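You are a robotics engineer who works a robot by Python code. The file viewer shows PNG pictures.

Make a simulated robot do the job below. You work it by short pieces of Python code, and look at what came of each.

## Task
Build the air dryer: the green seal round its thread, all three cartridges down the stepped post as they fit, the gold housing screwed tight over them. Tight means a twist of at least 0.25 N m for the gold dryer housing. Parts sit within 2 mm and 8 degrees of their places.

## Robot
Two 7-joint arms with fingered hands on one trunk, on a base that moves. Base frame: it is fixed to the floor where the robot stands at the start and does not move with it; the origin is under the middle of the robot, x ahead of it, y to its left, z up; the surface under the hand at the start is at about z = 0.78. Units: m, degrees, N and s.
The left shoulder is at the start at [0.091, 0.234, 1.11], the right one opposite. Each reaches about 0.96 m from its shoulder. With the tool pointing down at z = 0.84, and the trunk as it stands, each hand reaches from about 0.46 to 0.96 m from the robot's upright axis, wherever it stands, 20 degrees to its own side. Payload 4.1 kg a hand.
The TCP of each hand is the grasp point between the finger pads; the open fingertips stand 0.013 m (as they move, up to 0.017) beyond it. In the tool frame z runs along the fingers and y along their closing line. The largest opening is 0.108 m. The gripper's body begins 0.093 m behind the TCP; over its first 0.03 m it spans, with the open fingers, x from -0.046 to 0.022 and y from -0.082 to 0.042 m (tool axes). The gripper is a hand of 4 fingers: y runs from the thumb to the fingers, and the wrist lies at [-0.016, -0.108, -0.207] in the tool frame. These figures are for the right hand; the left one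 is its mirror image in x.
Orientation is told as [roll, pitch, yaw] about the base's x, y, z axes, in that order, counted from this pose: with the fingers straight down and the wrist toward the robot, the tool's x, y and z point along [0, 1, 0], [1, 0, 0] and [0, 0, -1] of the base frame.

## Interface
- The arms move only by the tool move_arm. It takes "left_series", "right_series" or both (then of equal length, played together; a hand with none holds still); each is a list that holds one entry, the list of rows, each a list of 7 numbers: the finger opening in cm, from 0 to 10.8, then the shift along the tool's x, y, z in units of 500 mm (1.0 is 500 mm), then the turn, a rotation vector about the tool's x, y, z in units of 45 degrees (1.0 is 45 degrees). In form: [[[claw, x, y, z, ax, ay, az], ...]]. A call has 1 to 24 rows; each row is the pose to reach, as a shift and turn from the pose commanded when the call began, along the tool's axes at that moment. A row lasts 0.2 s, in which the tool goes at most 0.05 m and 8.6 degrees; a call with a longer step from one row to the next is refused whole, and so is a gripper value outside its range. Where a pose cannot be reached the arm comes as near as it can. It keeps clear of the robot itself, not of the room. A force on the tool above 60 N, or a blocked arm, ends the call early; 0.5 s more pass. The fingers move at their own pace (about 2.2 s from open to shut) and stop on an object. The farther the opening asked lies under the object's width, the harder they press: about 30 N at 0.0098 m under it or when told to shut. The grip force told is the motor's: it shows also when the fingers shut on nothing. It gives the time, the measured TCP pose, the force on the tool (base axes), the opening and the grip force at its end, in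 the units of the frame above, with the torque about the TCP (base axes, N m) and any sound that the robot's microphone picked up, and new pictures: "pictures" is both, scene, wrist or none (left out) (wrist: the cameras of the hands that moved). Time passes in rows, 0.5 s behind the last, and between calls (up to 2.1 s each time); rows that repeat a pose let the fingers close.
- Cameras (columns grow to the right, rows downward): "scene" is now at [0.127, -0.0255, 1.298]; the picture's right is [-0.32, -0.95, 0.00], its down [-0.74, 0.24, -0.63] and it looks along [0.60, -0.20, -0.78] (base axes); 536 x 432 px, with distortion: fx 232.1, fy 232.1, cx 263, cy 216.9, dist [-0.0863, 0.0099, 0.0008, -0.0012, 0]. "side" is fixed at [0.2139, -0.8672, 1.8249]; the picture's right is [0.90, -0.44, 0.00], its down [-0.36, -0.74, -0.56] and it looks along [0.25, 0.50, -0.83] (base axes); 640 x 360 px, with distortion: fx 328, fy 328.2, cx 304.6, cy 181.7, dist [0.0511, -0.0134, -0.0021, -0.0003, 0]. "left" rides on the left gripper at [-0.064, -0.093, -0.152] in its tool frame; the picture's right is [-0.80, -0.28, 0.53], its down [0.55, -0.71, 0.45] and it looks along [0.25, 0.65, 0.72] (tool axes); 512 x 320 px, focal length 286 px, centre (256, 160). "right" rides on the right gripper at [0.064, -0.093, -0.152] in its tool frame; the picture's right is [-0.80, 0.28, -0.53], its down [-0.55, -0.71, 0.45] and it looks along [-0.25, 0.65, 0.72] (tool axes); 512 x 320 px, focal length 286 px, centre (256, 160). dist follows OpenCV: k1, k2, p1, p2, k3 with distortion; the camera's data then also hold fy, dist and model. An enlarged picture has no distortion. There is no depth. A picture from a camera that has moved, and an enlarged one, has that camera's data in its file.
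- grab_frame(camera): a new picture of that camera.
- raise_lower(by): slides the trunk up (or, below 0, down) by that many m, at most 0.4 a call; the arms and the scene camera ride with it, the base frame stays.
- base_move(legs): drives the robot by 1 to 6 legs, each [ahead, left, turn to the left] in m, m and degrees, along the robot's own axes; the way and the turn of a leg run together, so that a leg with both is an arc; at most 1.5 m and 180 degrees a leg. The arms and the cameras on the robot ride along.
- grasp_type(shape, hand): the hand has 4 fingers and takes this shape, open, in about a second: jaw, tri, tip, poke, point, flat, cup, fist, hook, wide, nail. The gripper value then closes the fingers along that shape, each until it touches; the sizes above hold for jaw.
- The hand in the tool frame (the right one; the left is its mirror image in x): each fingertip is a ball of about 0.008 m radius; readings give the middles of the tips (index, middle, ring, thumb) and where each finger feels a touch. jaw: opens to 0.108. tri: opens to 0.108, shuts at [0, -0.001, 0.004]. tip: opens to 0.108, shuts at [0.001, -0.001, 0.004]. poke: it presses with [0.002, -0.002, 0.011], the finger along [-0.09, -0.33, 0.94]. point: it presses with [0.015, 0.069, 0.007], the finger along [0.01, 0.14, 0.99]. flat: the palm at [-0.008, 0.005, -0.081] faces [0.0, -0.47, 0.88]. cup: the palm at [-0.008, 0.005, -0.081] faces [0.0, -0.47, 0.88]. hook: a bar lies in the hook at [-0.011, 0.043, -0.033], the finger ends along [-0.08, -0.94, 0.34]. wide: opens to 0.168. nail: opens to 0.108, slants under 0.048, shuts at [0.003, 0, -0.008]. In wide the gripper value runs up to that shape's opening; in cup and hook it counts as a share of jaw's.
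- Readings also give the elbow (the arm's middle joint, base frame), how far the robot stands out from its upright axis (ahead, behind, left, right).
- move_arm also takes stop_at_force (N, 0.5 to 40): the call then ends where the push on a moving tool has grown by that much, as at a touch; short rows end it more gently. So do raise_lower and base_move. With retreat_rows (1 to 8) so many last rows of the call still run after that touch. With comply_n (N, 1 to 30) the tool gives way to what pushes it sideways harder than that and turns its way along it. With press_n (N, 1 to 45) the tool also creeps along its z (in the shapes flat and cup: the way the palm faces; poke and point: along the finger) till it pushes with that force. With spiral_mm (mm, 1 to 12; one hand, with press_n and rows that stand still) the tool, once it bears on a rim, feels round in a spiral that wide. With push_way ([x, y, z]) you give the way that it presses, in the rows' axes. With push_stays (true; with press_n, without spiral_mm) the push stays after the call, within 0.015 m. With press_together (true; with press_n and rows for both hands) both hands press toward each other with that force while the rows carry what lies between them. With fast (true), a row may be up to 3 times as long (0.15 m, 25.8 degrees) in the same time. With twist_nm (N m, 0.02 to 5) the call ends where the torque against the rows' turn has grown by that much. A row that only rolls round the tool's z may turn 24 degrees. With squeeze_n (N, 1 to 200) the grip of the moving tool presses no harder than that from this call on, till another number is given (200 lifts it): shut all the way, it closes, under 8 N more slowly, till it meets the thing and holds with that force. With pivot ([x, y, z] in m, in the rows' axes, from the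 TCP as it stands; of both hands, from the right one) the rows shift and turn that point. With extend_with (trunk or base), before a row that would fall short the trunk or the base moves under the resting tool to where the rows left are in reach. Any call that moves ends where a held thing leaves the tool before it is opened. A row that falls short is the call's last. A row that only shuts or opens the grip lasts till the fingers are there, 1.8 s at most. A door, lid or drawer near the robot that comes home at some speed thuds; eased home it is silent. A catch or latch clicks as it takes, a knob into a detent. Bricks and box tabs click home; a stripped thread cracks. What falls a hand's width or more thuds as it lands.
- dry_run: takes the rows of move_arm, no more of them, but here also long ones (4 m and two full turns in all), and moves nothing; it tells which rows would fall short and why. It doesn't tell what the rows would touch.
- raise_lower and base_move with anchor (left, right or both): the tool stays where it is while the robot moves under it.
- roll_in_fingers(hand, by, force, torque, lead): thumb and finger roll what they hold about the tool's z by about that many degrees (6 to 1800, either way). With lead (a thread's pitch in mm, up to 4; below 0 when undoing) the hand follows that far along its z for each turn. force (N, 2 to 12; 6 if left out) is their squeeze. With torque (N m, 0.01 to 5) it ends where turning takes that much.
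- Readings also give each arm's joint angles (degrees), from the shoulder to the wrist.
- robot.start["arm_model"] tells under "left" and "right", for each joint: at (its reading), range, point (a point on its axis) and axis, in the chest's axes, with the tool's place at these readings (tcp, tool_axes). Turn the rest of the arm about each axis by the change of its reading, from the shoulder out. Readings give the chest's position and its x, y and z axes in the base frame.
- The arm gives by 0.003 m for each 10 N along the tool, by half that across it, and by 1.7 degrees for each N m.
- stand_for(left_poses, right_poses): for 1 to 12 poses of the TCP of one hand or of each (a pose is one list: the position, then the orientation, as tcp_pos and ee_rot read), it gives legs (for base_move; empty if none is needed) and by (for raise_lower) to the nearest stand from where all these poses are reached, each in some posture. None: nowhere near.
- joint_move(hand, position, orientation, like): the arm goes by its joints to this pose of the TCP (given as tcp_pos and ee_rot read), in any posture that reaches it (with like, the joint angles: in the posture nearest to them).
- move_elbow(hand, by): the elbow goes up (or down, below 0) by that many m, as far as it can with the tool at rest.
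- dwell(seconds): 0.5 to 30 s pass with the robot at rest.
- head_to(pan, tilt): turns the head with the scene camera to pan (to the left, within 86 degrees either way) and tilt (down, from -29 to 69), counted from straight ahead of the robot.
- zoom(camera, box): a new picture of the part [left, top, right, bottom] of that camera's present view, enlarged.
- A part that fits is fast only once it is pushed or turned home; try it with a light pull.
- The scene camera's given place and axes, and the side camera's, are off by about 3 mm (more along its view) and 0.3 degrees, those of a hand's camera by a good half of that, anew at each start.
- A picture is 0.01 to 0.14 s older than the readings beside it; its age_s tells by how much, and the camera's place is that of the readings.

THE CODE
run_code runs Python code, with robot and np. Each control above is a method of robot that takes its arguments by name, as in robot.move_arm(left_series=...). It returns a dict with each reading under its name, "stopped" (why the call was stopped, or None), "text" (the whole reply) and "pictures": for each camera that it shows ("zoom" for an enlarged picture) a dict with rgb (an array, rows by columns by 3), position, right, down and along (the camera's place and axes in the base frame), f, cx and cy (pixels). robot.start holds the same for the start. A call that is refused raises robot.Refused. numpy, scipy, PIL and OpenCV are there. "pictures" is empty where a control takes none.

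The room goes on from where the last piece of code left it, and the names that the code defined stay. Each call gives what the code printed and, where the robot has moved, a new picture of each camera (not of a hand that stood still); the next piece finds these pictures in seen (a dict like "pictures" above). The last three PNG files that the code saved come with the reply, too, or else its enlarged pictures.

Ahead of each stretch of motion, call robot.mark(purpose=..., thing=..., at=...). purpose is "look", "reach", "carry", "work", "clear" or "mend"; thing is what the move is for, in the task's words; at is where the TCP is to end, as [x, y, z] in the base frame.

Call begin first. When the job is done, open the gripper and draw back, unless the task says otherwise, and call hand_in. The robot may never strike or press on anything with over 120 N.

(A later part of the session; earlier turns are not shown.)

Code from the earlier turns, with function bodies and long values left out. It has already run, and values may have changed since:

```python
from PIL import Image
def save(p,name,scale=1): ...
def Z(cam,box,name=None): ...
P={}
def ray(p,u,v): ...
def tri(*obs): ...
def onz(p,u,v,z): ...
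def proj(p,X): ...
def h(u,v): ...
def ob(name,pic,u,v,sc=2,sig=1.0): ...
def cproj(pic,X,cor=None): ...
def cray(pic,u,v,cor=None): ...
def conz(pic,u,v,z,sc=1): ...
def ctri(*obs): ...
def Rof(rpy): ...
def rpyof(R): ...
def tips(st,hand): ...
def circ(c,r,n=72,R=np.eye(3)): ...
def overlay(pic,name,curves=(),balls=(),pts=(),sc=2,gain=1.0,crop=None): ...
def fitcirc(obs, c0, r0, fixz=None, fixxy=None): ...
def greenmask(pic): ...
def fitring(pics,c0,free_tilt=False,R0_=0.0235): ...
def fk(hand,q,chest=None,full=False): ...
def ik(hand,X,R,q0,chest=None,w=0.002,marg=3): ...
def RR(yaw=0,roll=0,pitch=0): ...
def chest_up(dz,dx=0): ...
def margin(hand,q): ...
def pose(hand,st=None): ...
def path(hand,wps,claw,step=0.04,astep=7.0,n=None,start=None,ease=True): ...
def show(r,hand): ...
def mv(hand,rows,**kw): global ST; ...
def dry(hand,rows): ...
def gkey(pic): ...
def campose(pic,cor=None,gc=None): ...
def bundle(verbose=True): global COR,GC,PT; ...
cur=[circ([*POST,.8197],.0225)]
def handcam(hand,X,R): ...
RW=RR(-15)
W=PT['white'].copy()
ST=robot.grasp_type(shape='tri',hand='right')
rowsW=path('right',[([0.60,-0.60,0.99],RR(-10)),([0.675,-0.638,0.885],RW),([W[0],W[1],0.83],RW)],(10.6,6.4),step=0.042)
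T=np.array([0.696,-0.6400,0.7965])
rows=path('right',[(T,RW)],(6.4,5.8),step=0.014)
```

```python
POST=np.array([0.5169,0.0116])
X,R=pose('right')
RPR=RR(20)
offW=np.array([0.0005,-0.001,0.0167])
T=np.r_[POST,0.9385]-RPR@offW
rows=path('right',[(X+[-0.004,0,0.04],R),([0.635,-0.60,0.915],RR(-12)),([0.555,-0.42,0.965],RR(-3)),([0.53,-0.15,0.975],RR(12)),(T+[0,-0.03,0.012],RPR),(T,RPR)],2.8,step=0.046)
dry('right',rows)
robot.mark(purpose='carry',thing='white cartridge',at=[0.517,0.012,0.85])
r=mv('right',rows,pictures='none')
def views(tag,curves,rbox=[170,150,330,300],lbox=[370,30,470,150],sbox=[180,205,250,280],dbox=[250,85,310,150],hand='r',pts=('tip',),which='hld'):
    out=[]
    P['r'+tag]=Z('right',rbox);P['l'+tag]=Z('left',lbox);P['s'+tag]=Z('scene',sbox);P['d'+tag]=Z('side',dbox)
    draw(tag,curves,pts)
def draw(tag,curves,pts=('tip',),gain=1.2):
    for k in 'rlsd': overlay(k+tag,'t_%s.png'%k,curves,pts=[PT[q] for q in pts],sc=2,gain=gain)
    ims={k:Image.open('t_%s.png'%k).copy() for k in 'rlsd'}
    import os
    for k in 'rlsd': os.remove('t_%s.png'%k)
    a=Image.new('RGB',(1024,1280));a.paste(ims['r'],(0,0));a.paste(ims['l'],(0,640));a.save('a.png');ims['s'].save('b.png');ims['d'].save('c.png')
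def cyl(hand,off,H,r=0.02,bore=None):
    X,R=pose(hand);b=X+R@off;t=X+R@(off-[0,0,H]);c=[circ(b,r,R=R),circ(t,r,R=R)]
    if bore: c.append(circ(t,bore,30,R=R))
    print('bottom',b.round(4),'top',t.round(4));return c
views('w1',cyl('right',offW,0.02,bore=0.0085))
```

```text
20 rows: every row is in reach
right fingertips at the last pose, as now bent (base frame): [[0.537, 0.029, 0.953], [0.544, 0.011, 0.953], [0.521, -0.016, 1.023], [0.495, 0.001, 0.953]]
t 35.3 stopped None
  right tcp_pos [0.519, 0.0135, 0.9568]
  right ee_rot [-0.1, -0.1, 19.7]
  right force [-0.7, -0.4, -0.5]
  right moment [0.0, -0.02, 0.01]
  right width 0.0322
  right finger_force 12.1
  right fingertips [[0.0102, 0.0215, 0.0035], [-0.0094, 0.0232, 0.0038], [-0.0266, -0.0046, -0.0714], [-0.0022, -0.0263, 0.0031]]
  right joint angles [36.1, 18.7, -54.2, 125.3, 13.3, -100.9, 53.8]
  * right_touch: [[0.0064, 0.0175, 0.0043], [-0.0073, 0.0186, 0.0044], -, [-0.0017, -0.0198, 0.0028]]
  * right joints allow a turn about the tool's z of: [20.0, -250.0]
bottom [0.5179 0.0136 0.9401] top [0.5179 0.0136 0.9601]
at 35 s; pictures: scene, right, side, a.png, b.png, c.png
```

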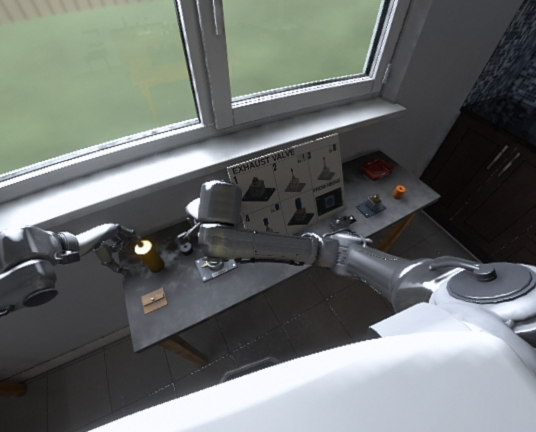

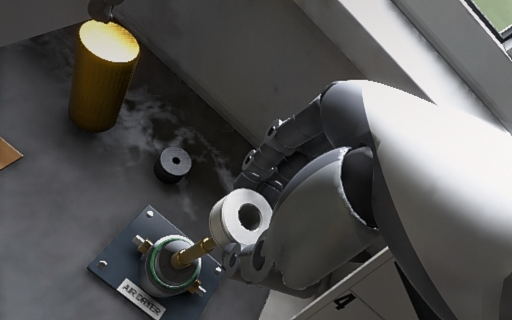

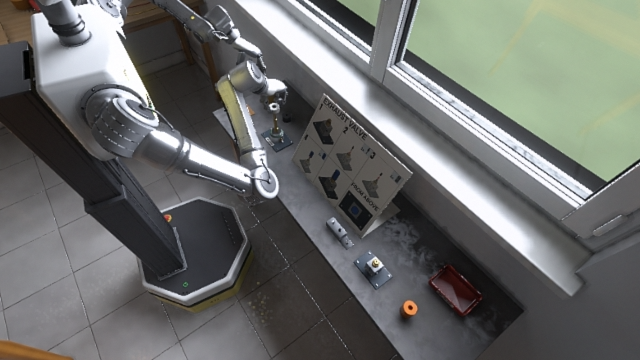

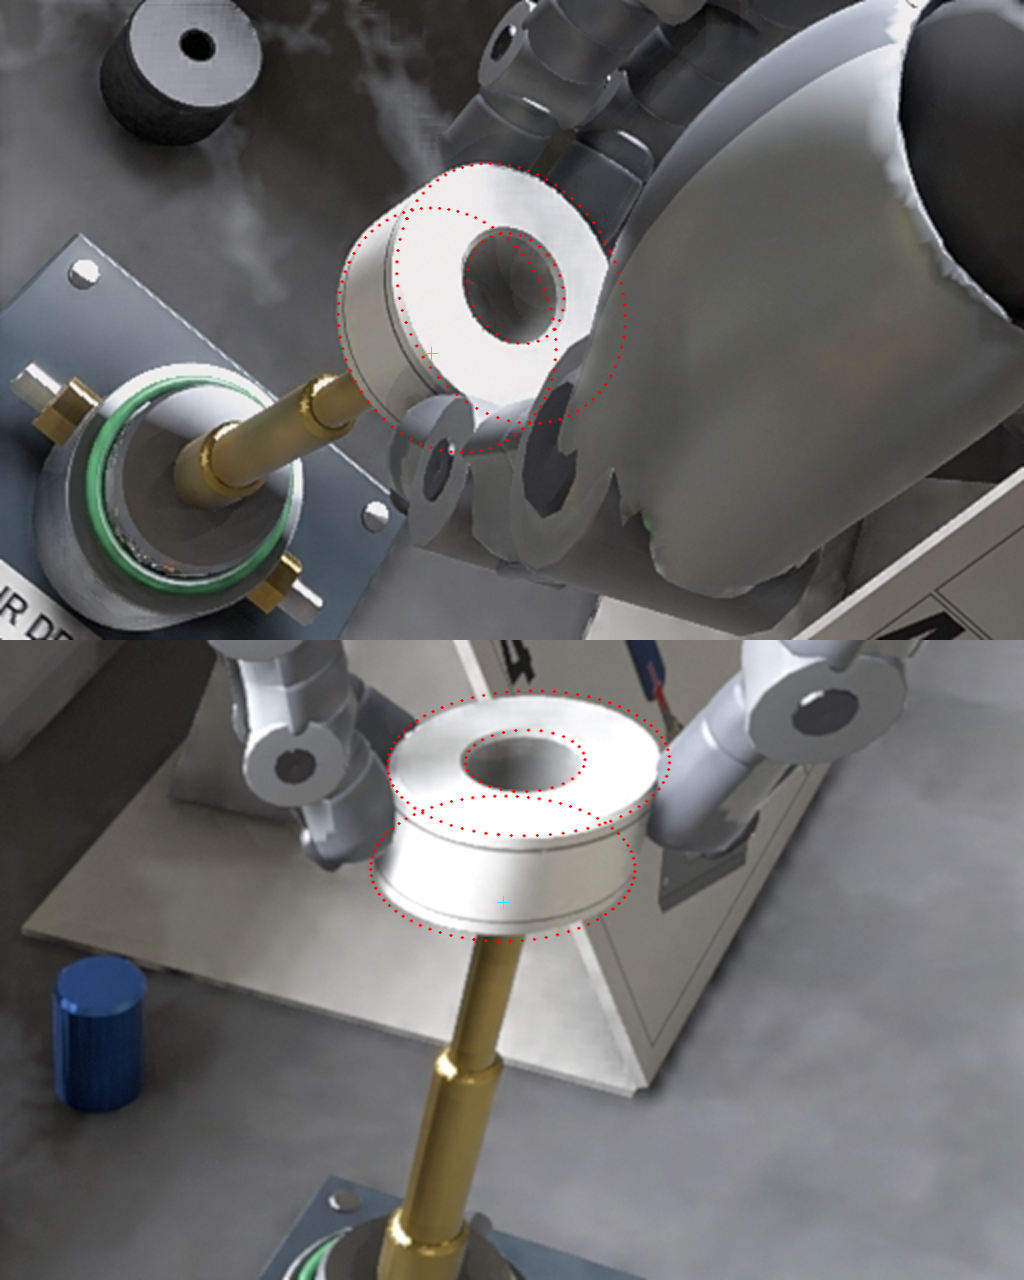

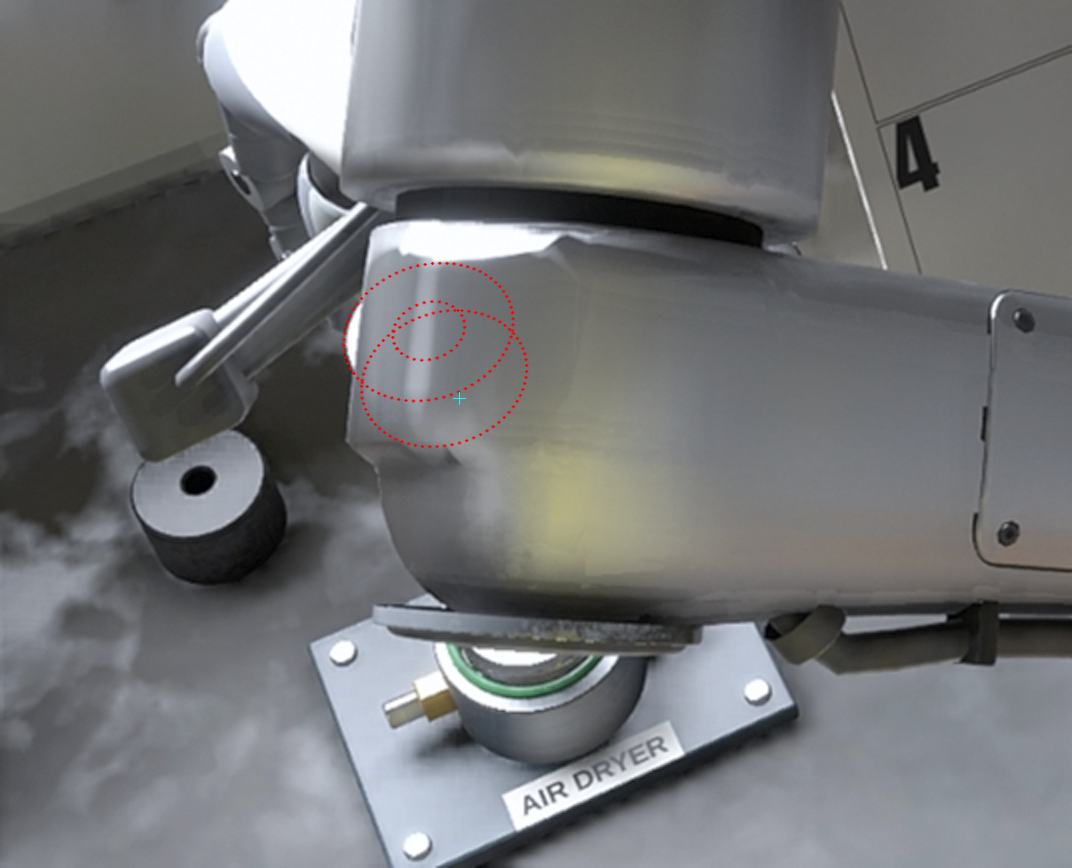

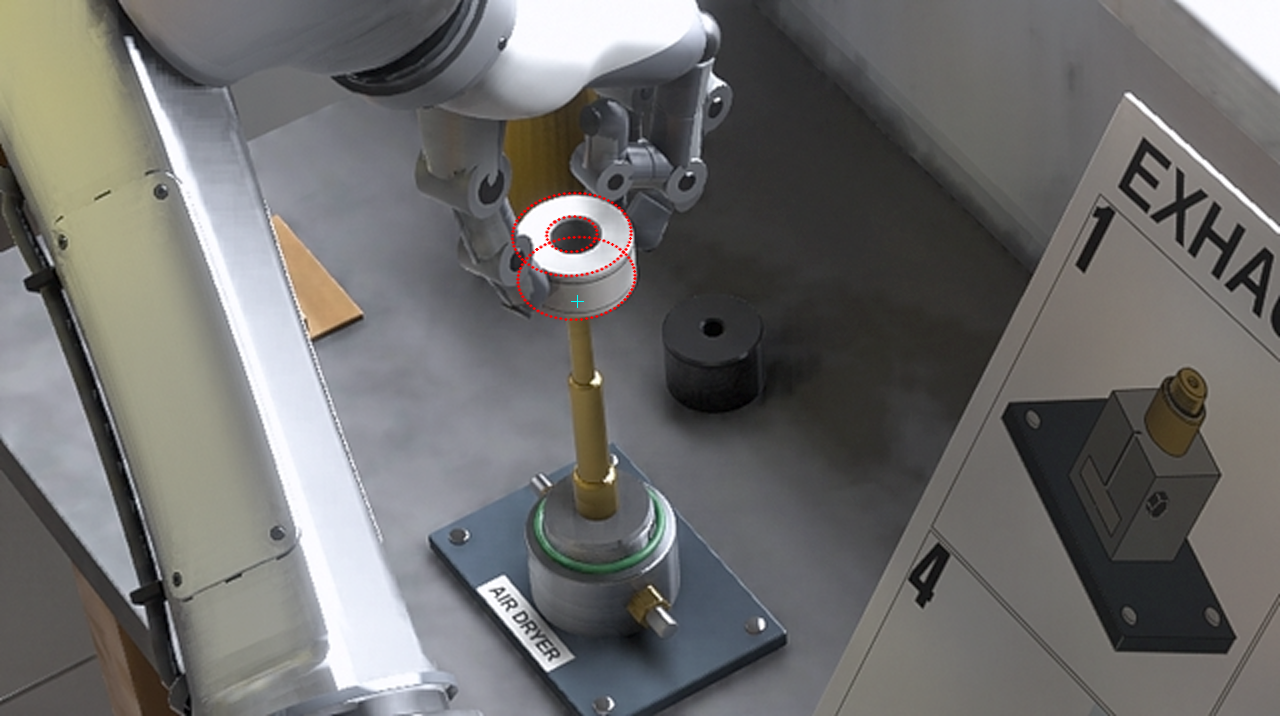

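```python
ob('black','rw1',198,44);ob('b_fl','rw1',84,273);ob('b_fr','rw1',375,516);ob('step2','rw1',329,403,2,2)
ob('b_nl','d7',441,411);ob('b_nr','d7',629,629);ob('b_fr','d7',826,526);ob('tip','d7',595,105);ob('black','d7',769,140)
bundle(['tip','step2','black','b_fl','b_fr','white'])
print('bolt mean',np.mean([PT[k] for k in ['b_nr','b_fr','b_nl','b_fl']],0))
c,e=ctri(('rw1',513,285,2),('lw1',524,124,2),('dw1',572,235,2));print(c,e)
X,R=pose('right');print(R.T@(c-X))
T=X+np.r_[POST,0.870]-c
rows=path('right',[([T[0],T[1],X[2]-0.006],RPR),(T,RPR)],2.8,step=0.016)
r=mv('right',rows,pictures='none',stop_at_force=4)
views('w2',cyl('right',offW,0.019,bore=0.0085),lbox=[360,70,460,190])
```

```text
[[-0.25  0.47 -5.23 -0.02  0.04 -0.07]
 [ 0.13  1.17  3.16  0.09  0.02 -0.02]
 [-0.41 -0.83 -2.   -0.1   0.15 -0.22]
 [ 1.41  0.62  1.65 -0.08  0.06 -0.08]]
l [0.359 0.214 0.962] [ 0.11 -0.04 -0.03  0.    0.   -0.02]
l [0.36  0.213 0.99 ] [-0.59 -0.59  0.4   0.06 -0.05 -0.02]
l [0.422 0.242 1.117] [ 0.02  0.01 -0.31  0.    0.03  0.01]
l [0.426 0.026 1.119] [ 0.08  0.81 -0.03 -0.06 -0.03  0.02]
l [0.454 0.069 1.262] [ 0.25 -0.33 -0.15 -0.04  0.09 -0.06]
r [0.409 0.043 1.109] [ 0.32  0.18  0.2  -0.02  0.04 -0.04]
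r [ 0.442 -0.386  1.248] [-0.17  0.05 -0.13 -0.01 -0.03  0.01]
r [ 0.622 -0.556  0.981] [ 0.14 -0.1   0.04  0.01  0.01 -0.  ]
s [ 0.127 -0.026  1.298] [ 0.06 -0.07 -0.17 -0.    0.01 -0.02]
s [ 0.127 -0.026  1.476] [-0.08  0.1   0.06  0.   -0.    0.02]
tip [0.5165 0.0117 0.9318] [0.8 0.7 1. ] [('s_post6', [-0.4, -0.2]), ('l_post6', [-0.3, -0.6]), ('d_ring6', [-0.4, 0.3]), ('s2_post', [-0.0, 0.3]), ('l5', [0.6, 0.4]), ('l9', [0.1, -0.2]), ('d7', [-0.4, 0.2])]
black [0.6004 0.0977 0.8074] [0.9 0.8 1.1] [('s_post6', [-0.6, -0.5]), ('d_ring6', [0.1, 0.1]), ('l_gold6', [0.6, 0.4]), ('s2_post', [0.3, -0.0]), ('l2_far', [-0.2, -0.5]), ('l9', [-0.6, 0.2]), ('rw1', [-0.6, 0.9]), ('d7', [0.4, 0.1])]
b_fl [0.5416 0.0675 0.7887] [0.9 0.8 1.2] [('s_post6', [-0.2, 0.4]), ('l_post6', [0.2, -0.1]), ('s2_post', [-0.0, 0.1]), ('l2_far', [0.4, -0.2]), ('l9', [-0.2, 0.2]), ('rw1', [0.4, -0.3])]
b_fr [ 0.5578 -0.0334  0.7887] [0.9 0.8 1.2] [('s_post6', [0.0, 0.3]), ('l_post', [-0.1, -0.1]), ('s2_post', [0.1, -0.1]), ('l5', [-0.1, 0.4]), ('l9', [0.0, -0.1]), ('rw1', [0.4, -0.2]), ('d7', [-0.2, 0.0])]
white [ 0.6957 -0.6408  0.8002] [1.4 1.3 2. ] [('s_right6', [-0.0, 0.1]), ('d_right6', [-0.1, -0.0]), ('r2', [0.1, -0.1])]
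step2 [0.5169 0.0117 0.8942] [0.8 0.7 1.1] [('s_post6', [0.9, -0.1]), ('l_post6', [0.1, 0.5]), ('d_ring6', [0.6, -0.5]), ('s2_post', [-0.4, 0.1]), ('l9', [-0.6, 0.1]), ('rw1', [0.2, -0.3])]
bolt mean [0.51661423 0.01171089 0.78873569]
[0.518  0.0134 0.9598] [0.6, 0.5, 0.2]
[ 0.00023771 -0.00096994 -0.00300212]
t 40.1 stopped None
  right tcp_pos [0.518, 0.0106, 0.8672]
  right ee_rot [0.2, -0.3, 19.8]
  right force [0.6, -0.2, -0.5]
  right moment [0.0, 0.0, 0.03]
  right width 0.0322
  right finger_force 12.3
  right fingertips [[0.0102, 0.0215, 0.0035], [-0.0101, 0.0232, 0.004], [-0.0266, -0.0046, -0.0714], [-0.0022, -0.0263, 0.0031]]
  right joint angles [29.0, 20.8, -59.5, 117.3, 6.3, -87.0, 54.0]
  * right_touch: [[0.0071, 0.018, 0.0041], [-0.0074, 0.018, 0.004], -, [-0.0008, -0.0202, 0.0031]]
  * right joints allow a turn about the tool's z of: [50.0, -250.0]
bottom [0.517  0.0108 0.8505] top [0.5169 0.0107 0.8695]
at 40 s; pictures: scene, right, side, a.png, b.png, c.png
```

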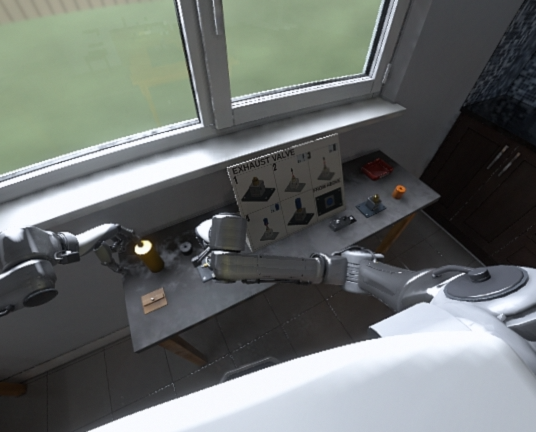

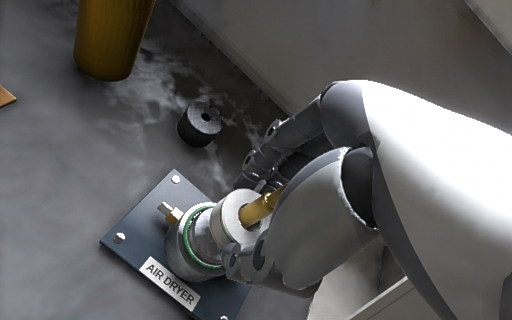

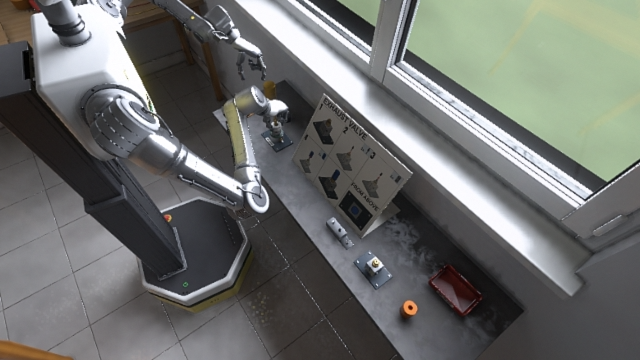

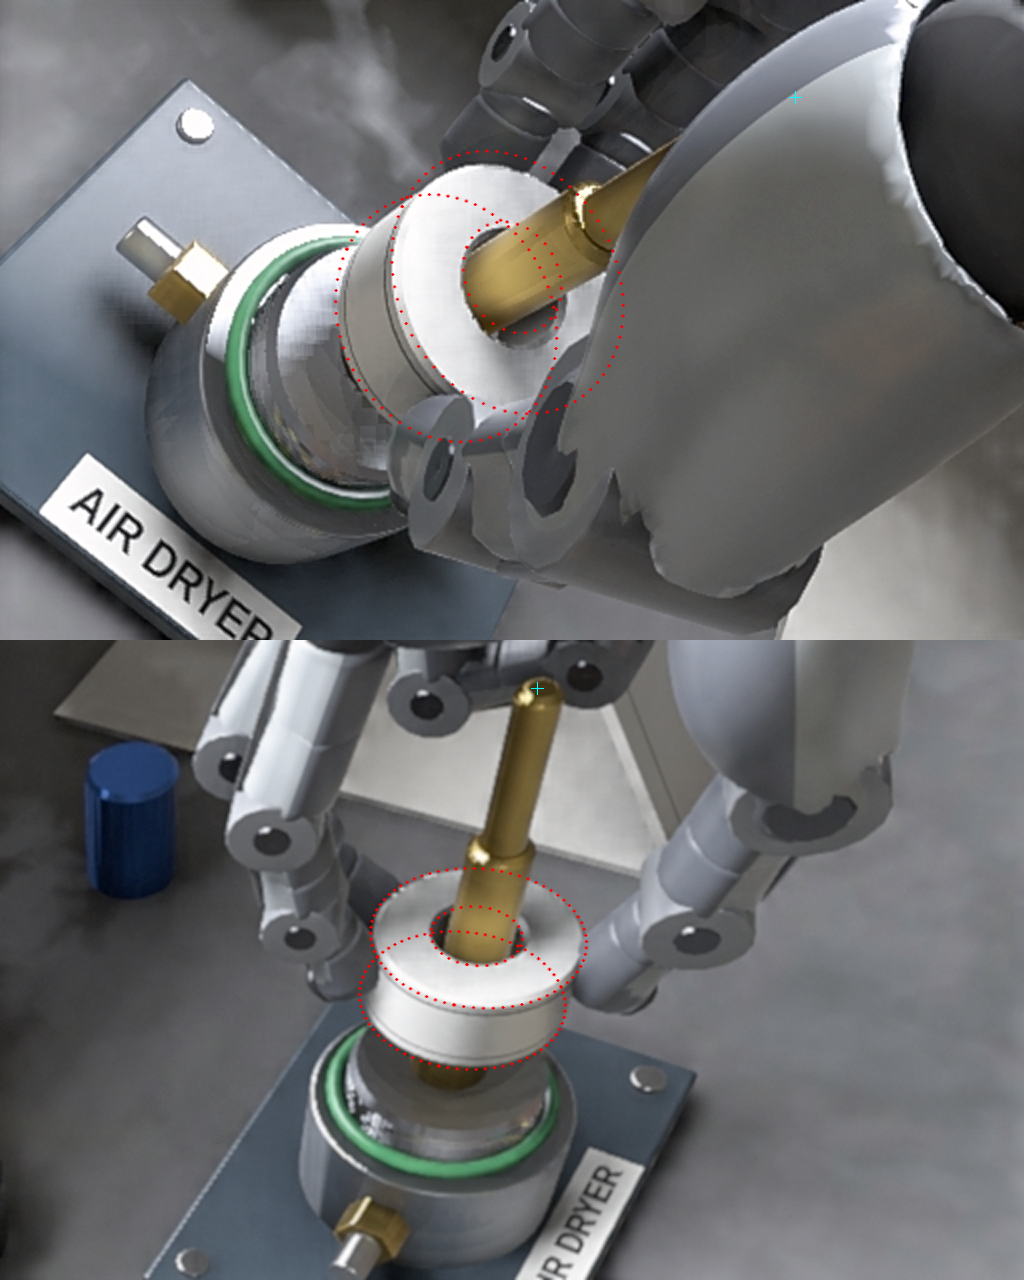

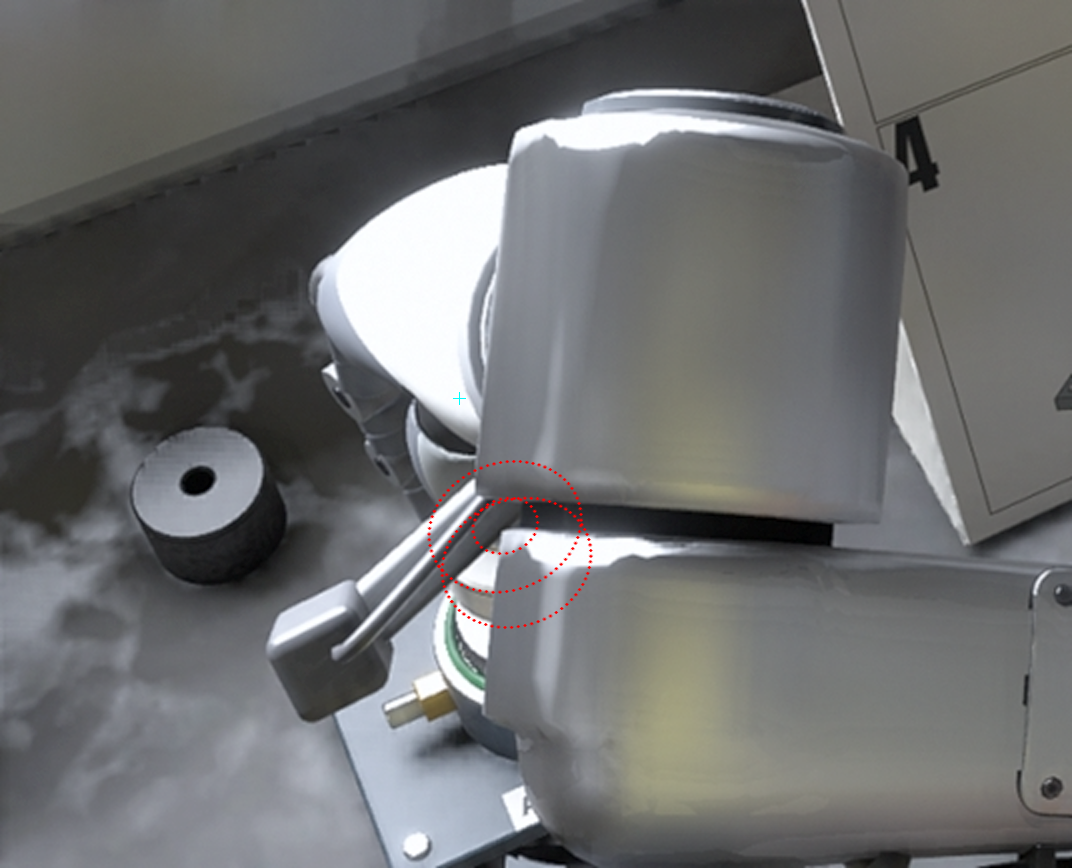

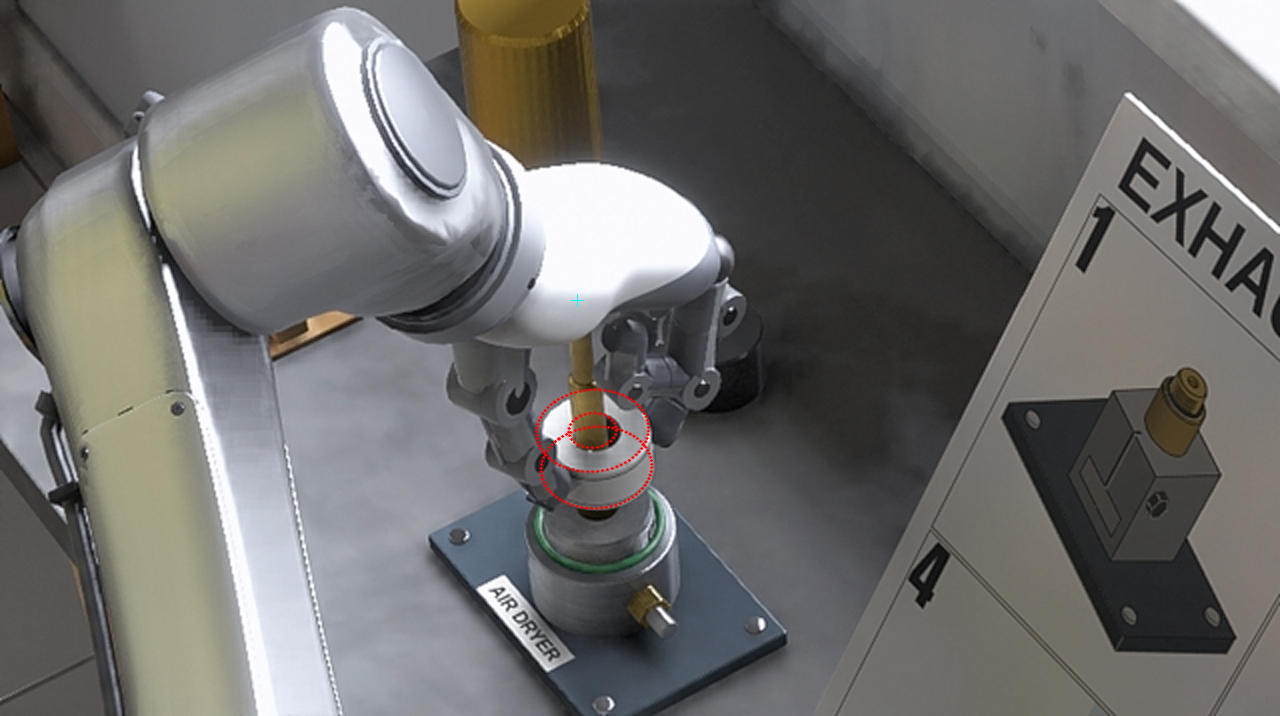

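```python
X,R=pose('right')
rows=path('right',[(X+[-0.0001,0.0009,-0.002],RPR),(X+[-0.0001,0.0009,-0.0145],RPR)],2.8,step=0.004,ease=False)
r=mv('right',rows,pictures='none',stop_at_force=4)
views('w3',cyl('right',offW,0.019,bore=0.0085),lbox=[360,70,460,190])
```

```text
t 41.4 stopped None
  right tcp_pos [0.5178, 0.0114, 0.8523]
  right ee_rot [-0.1, 0.3, 20.4]
  right force [-2.0, 1.1, 0.5]
  right moment [0.0, 0.0, 0.0]
  right width 0.0329
  right finger_force 12.3
  right fingertips [[0.0102, 0.0215, 0.0035], [-0.0074, 0.0231, 0.0037], [-0.0266, -0.0046, -0.0714], [-0.0022, -0.0263, 0.0031]]
  right joint angles [28.4, 20.6, -60.3, 115.4, 5.7, -85.2, 53.7]
  * right_touch: [[0.0068, 0.0182, 0.0037], [-0.007, 0.0184, 0.0048], -, [-0.0017, -0.0195, 0.0033]]
  * right joints allow a turn about the tool's z of: [60.0, -250.0]
bottom [0.5166 0.0115 0.8356] top [0.5167 0.0115 0.8546]
at 41 s; pictures: scene, right, side, a.png, b.png, c.png
```

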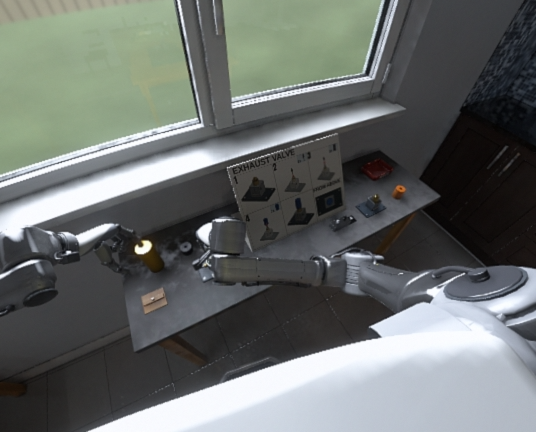

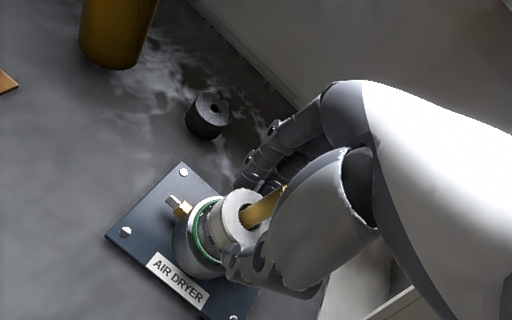

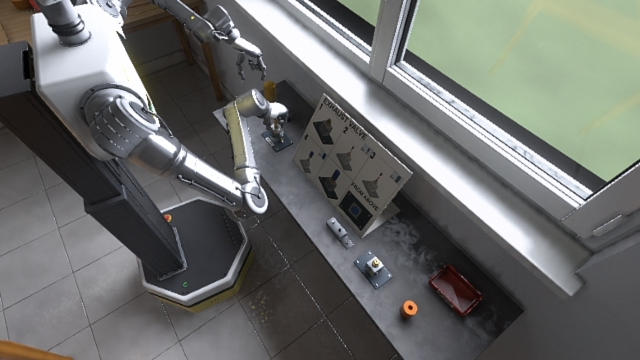

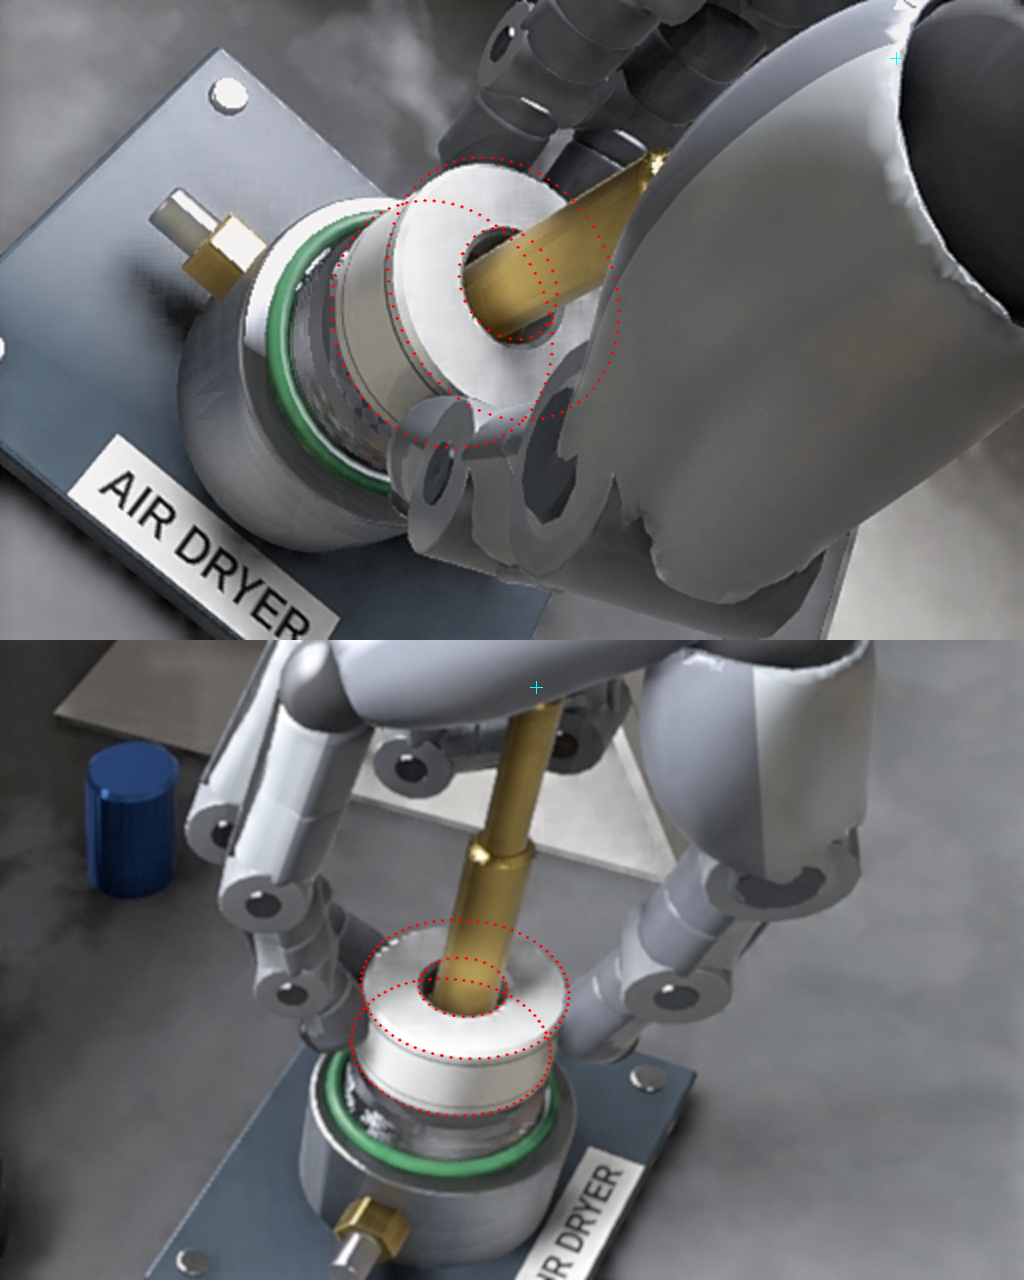

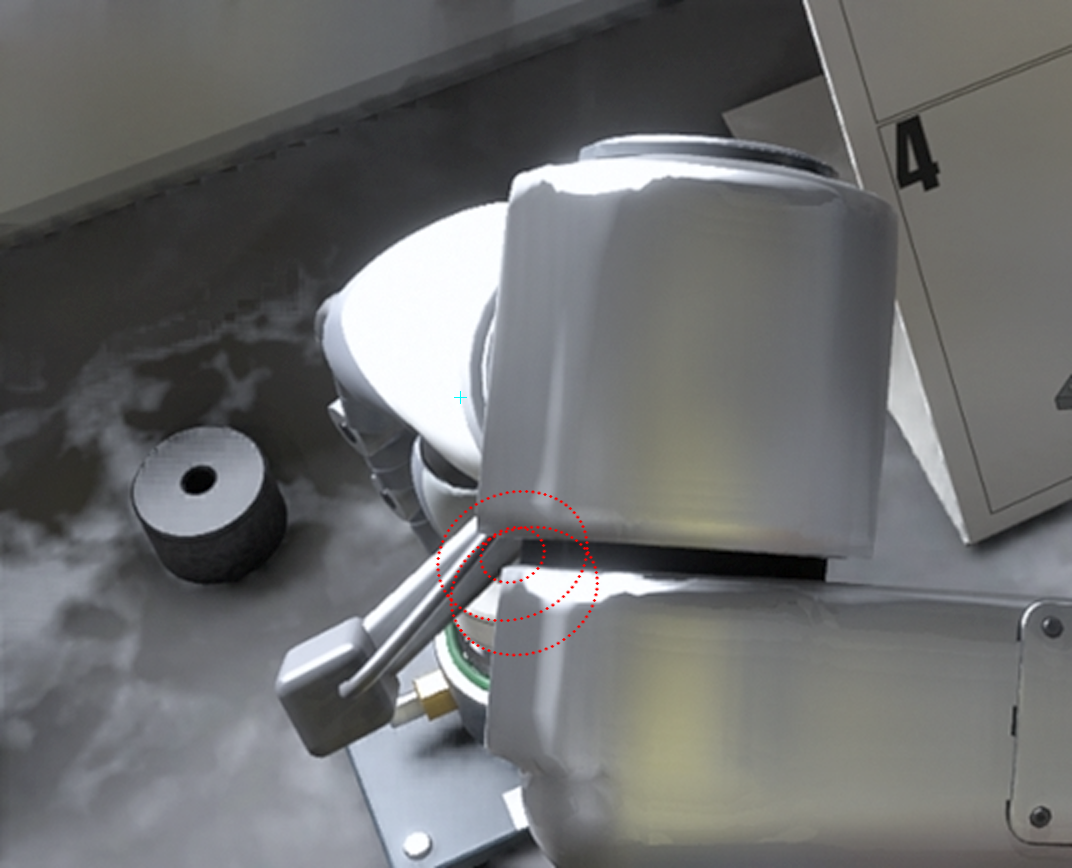

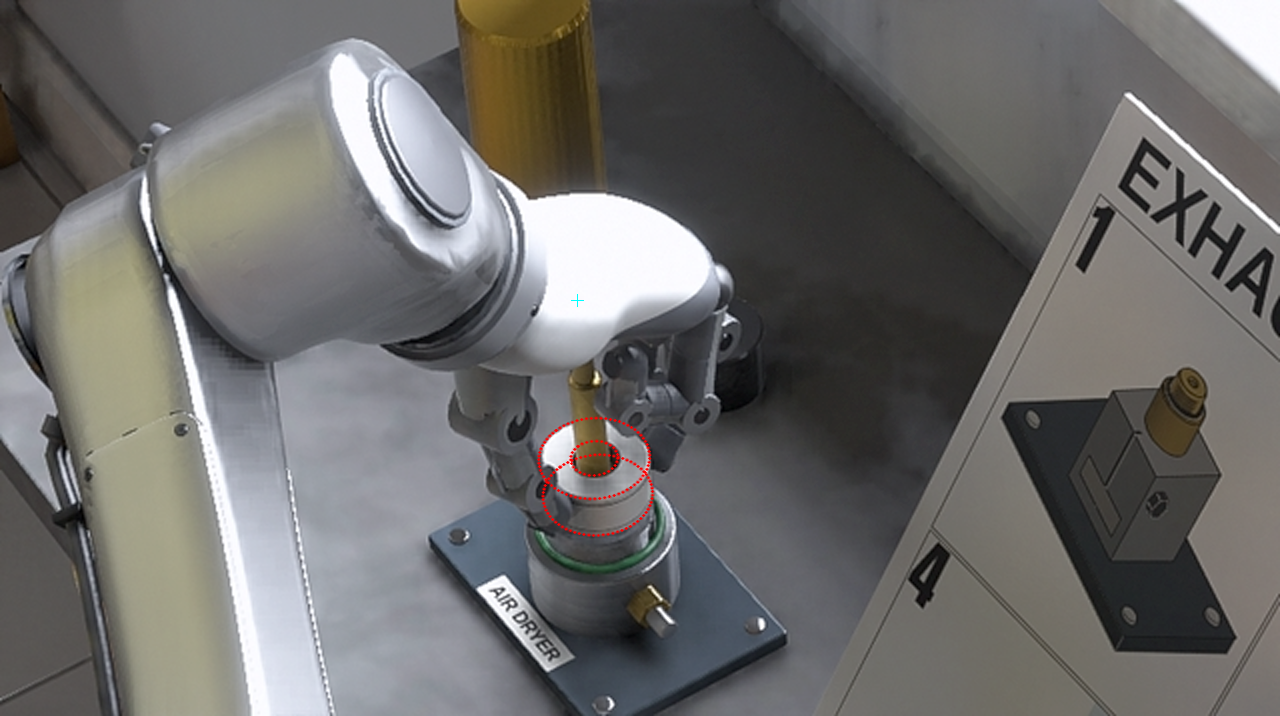

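```python
robot.mark(purpose='clear',thing='white cartridge',at=[0.53,-0.05,0.955])
X,R=pose('right')
rows=[[6.2,0,0,0,0,0,0]]+path('right',[(X+[0.001,-0.002,0.04],R),(X+[0.004,-0.015,0.085],RR(19)),([0.528,-0.06,0.955],RR(16))],6.2,step=0.035)
r=mv('right',rows,pictures='none')
ZN=0.8297
views('w4',[circ([*POST,ZN],.02),circ([*POST,ZN+.018],.02)],lbox=[360,70,460,190],rbox=[60,130,260,300])
```

```text
t 44.6 stopped None
  right tcp_pos [0.5272, -0.0602, 0.9541]
  right ee_rot [0.0, -0.2, 16.1]
  right force [-0.1, 0.7, -0.7]
  right moment [0.0, -0.01, 0.01]
  right width 0.0609
  right finger_force 0.1
  right fingertips [[0.0086, 0.0386, 0.0042], [-0.0085, 0.038, 0.0037], [-0.0277, -0.0078, -0.0599], [-0.0038, -0.0394, 0.0034]]
  right joint angles [31.6, 27.2, -49.0, 129.9, 15.7, -98.6, 52.8]
  * right joints allow a turn about the tool's z of: [20.0, -250.0]
at 45 s; pictures: scene, right, side, a.png, b.png, c.png
```

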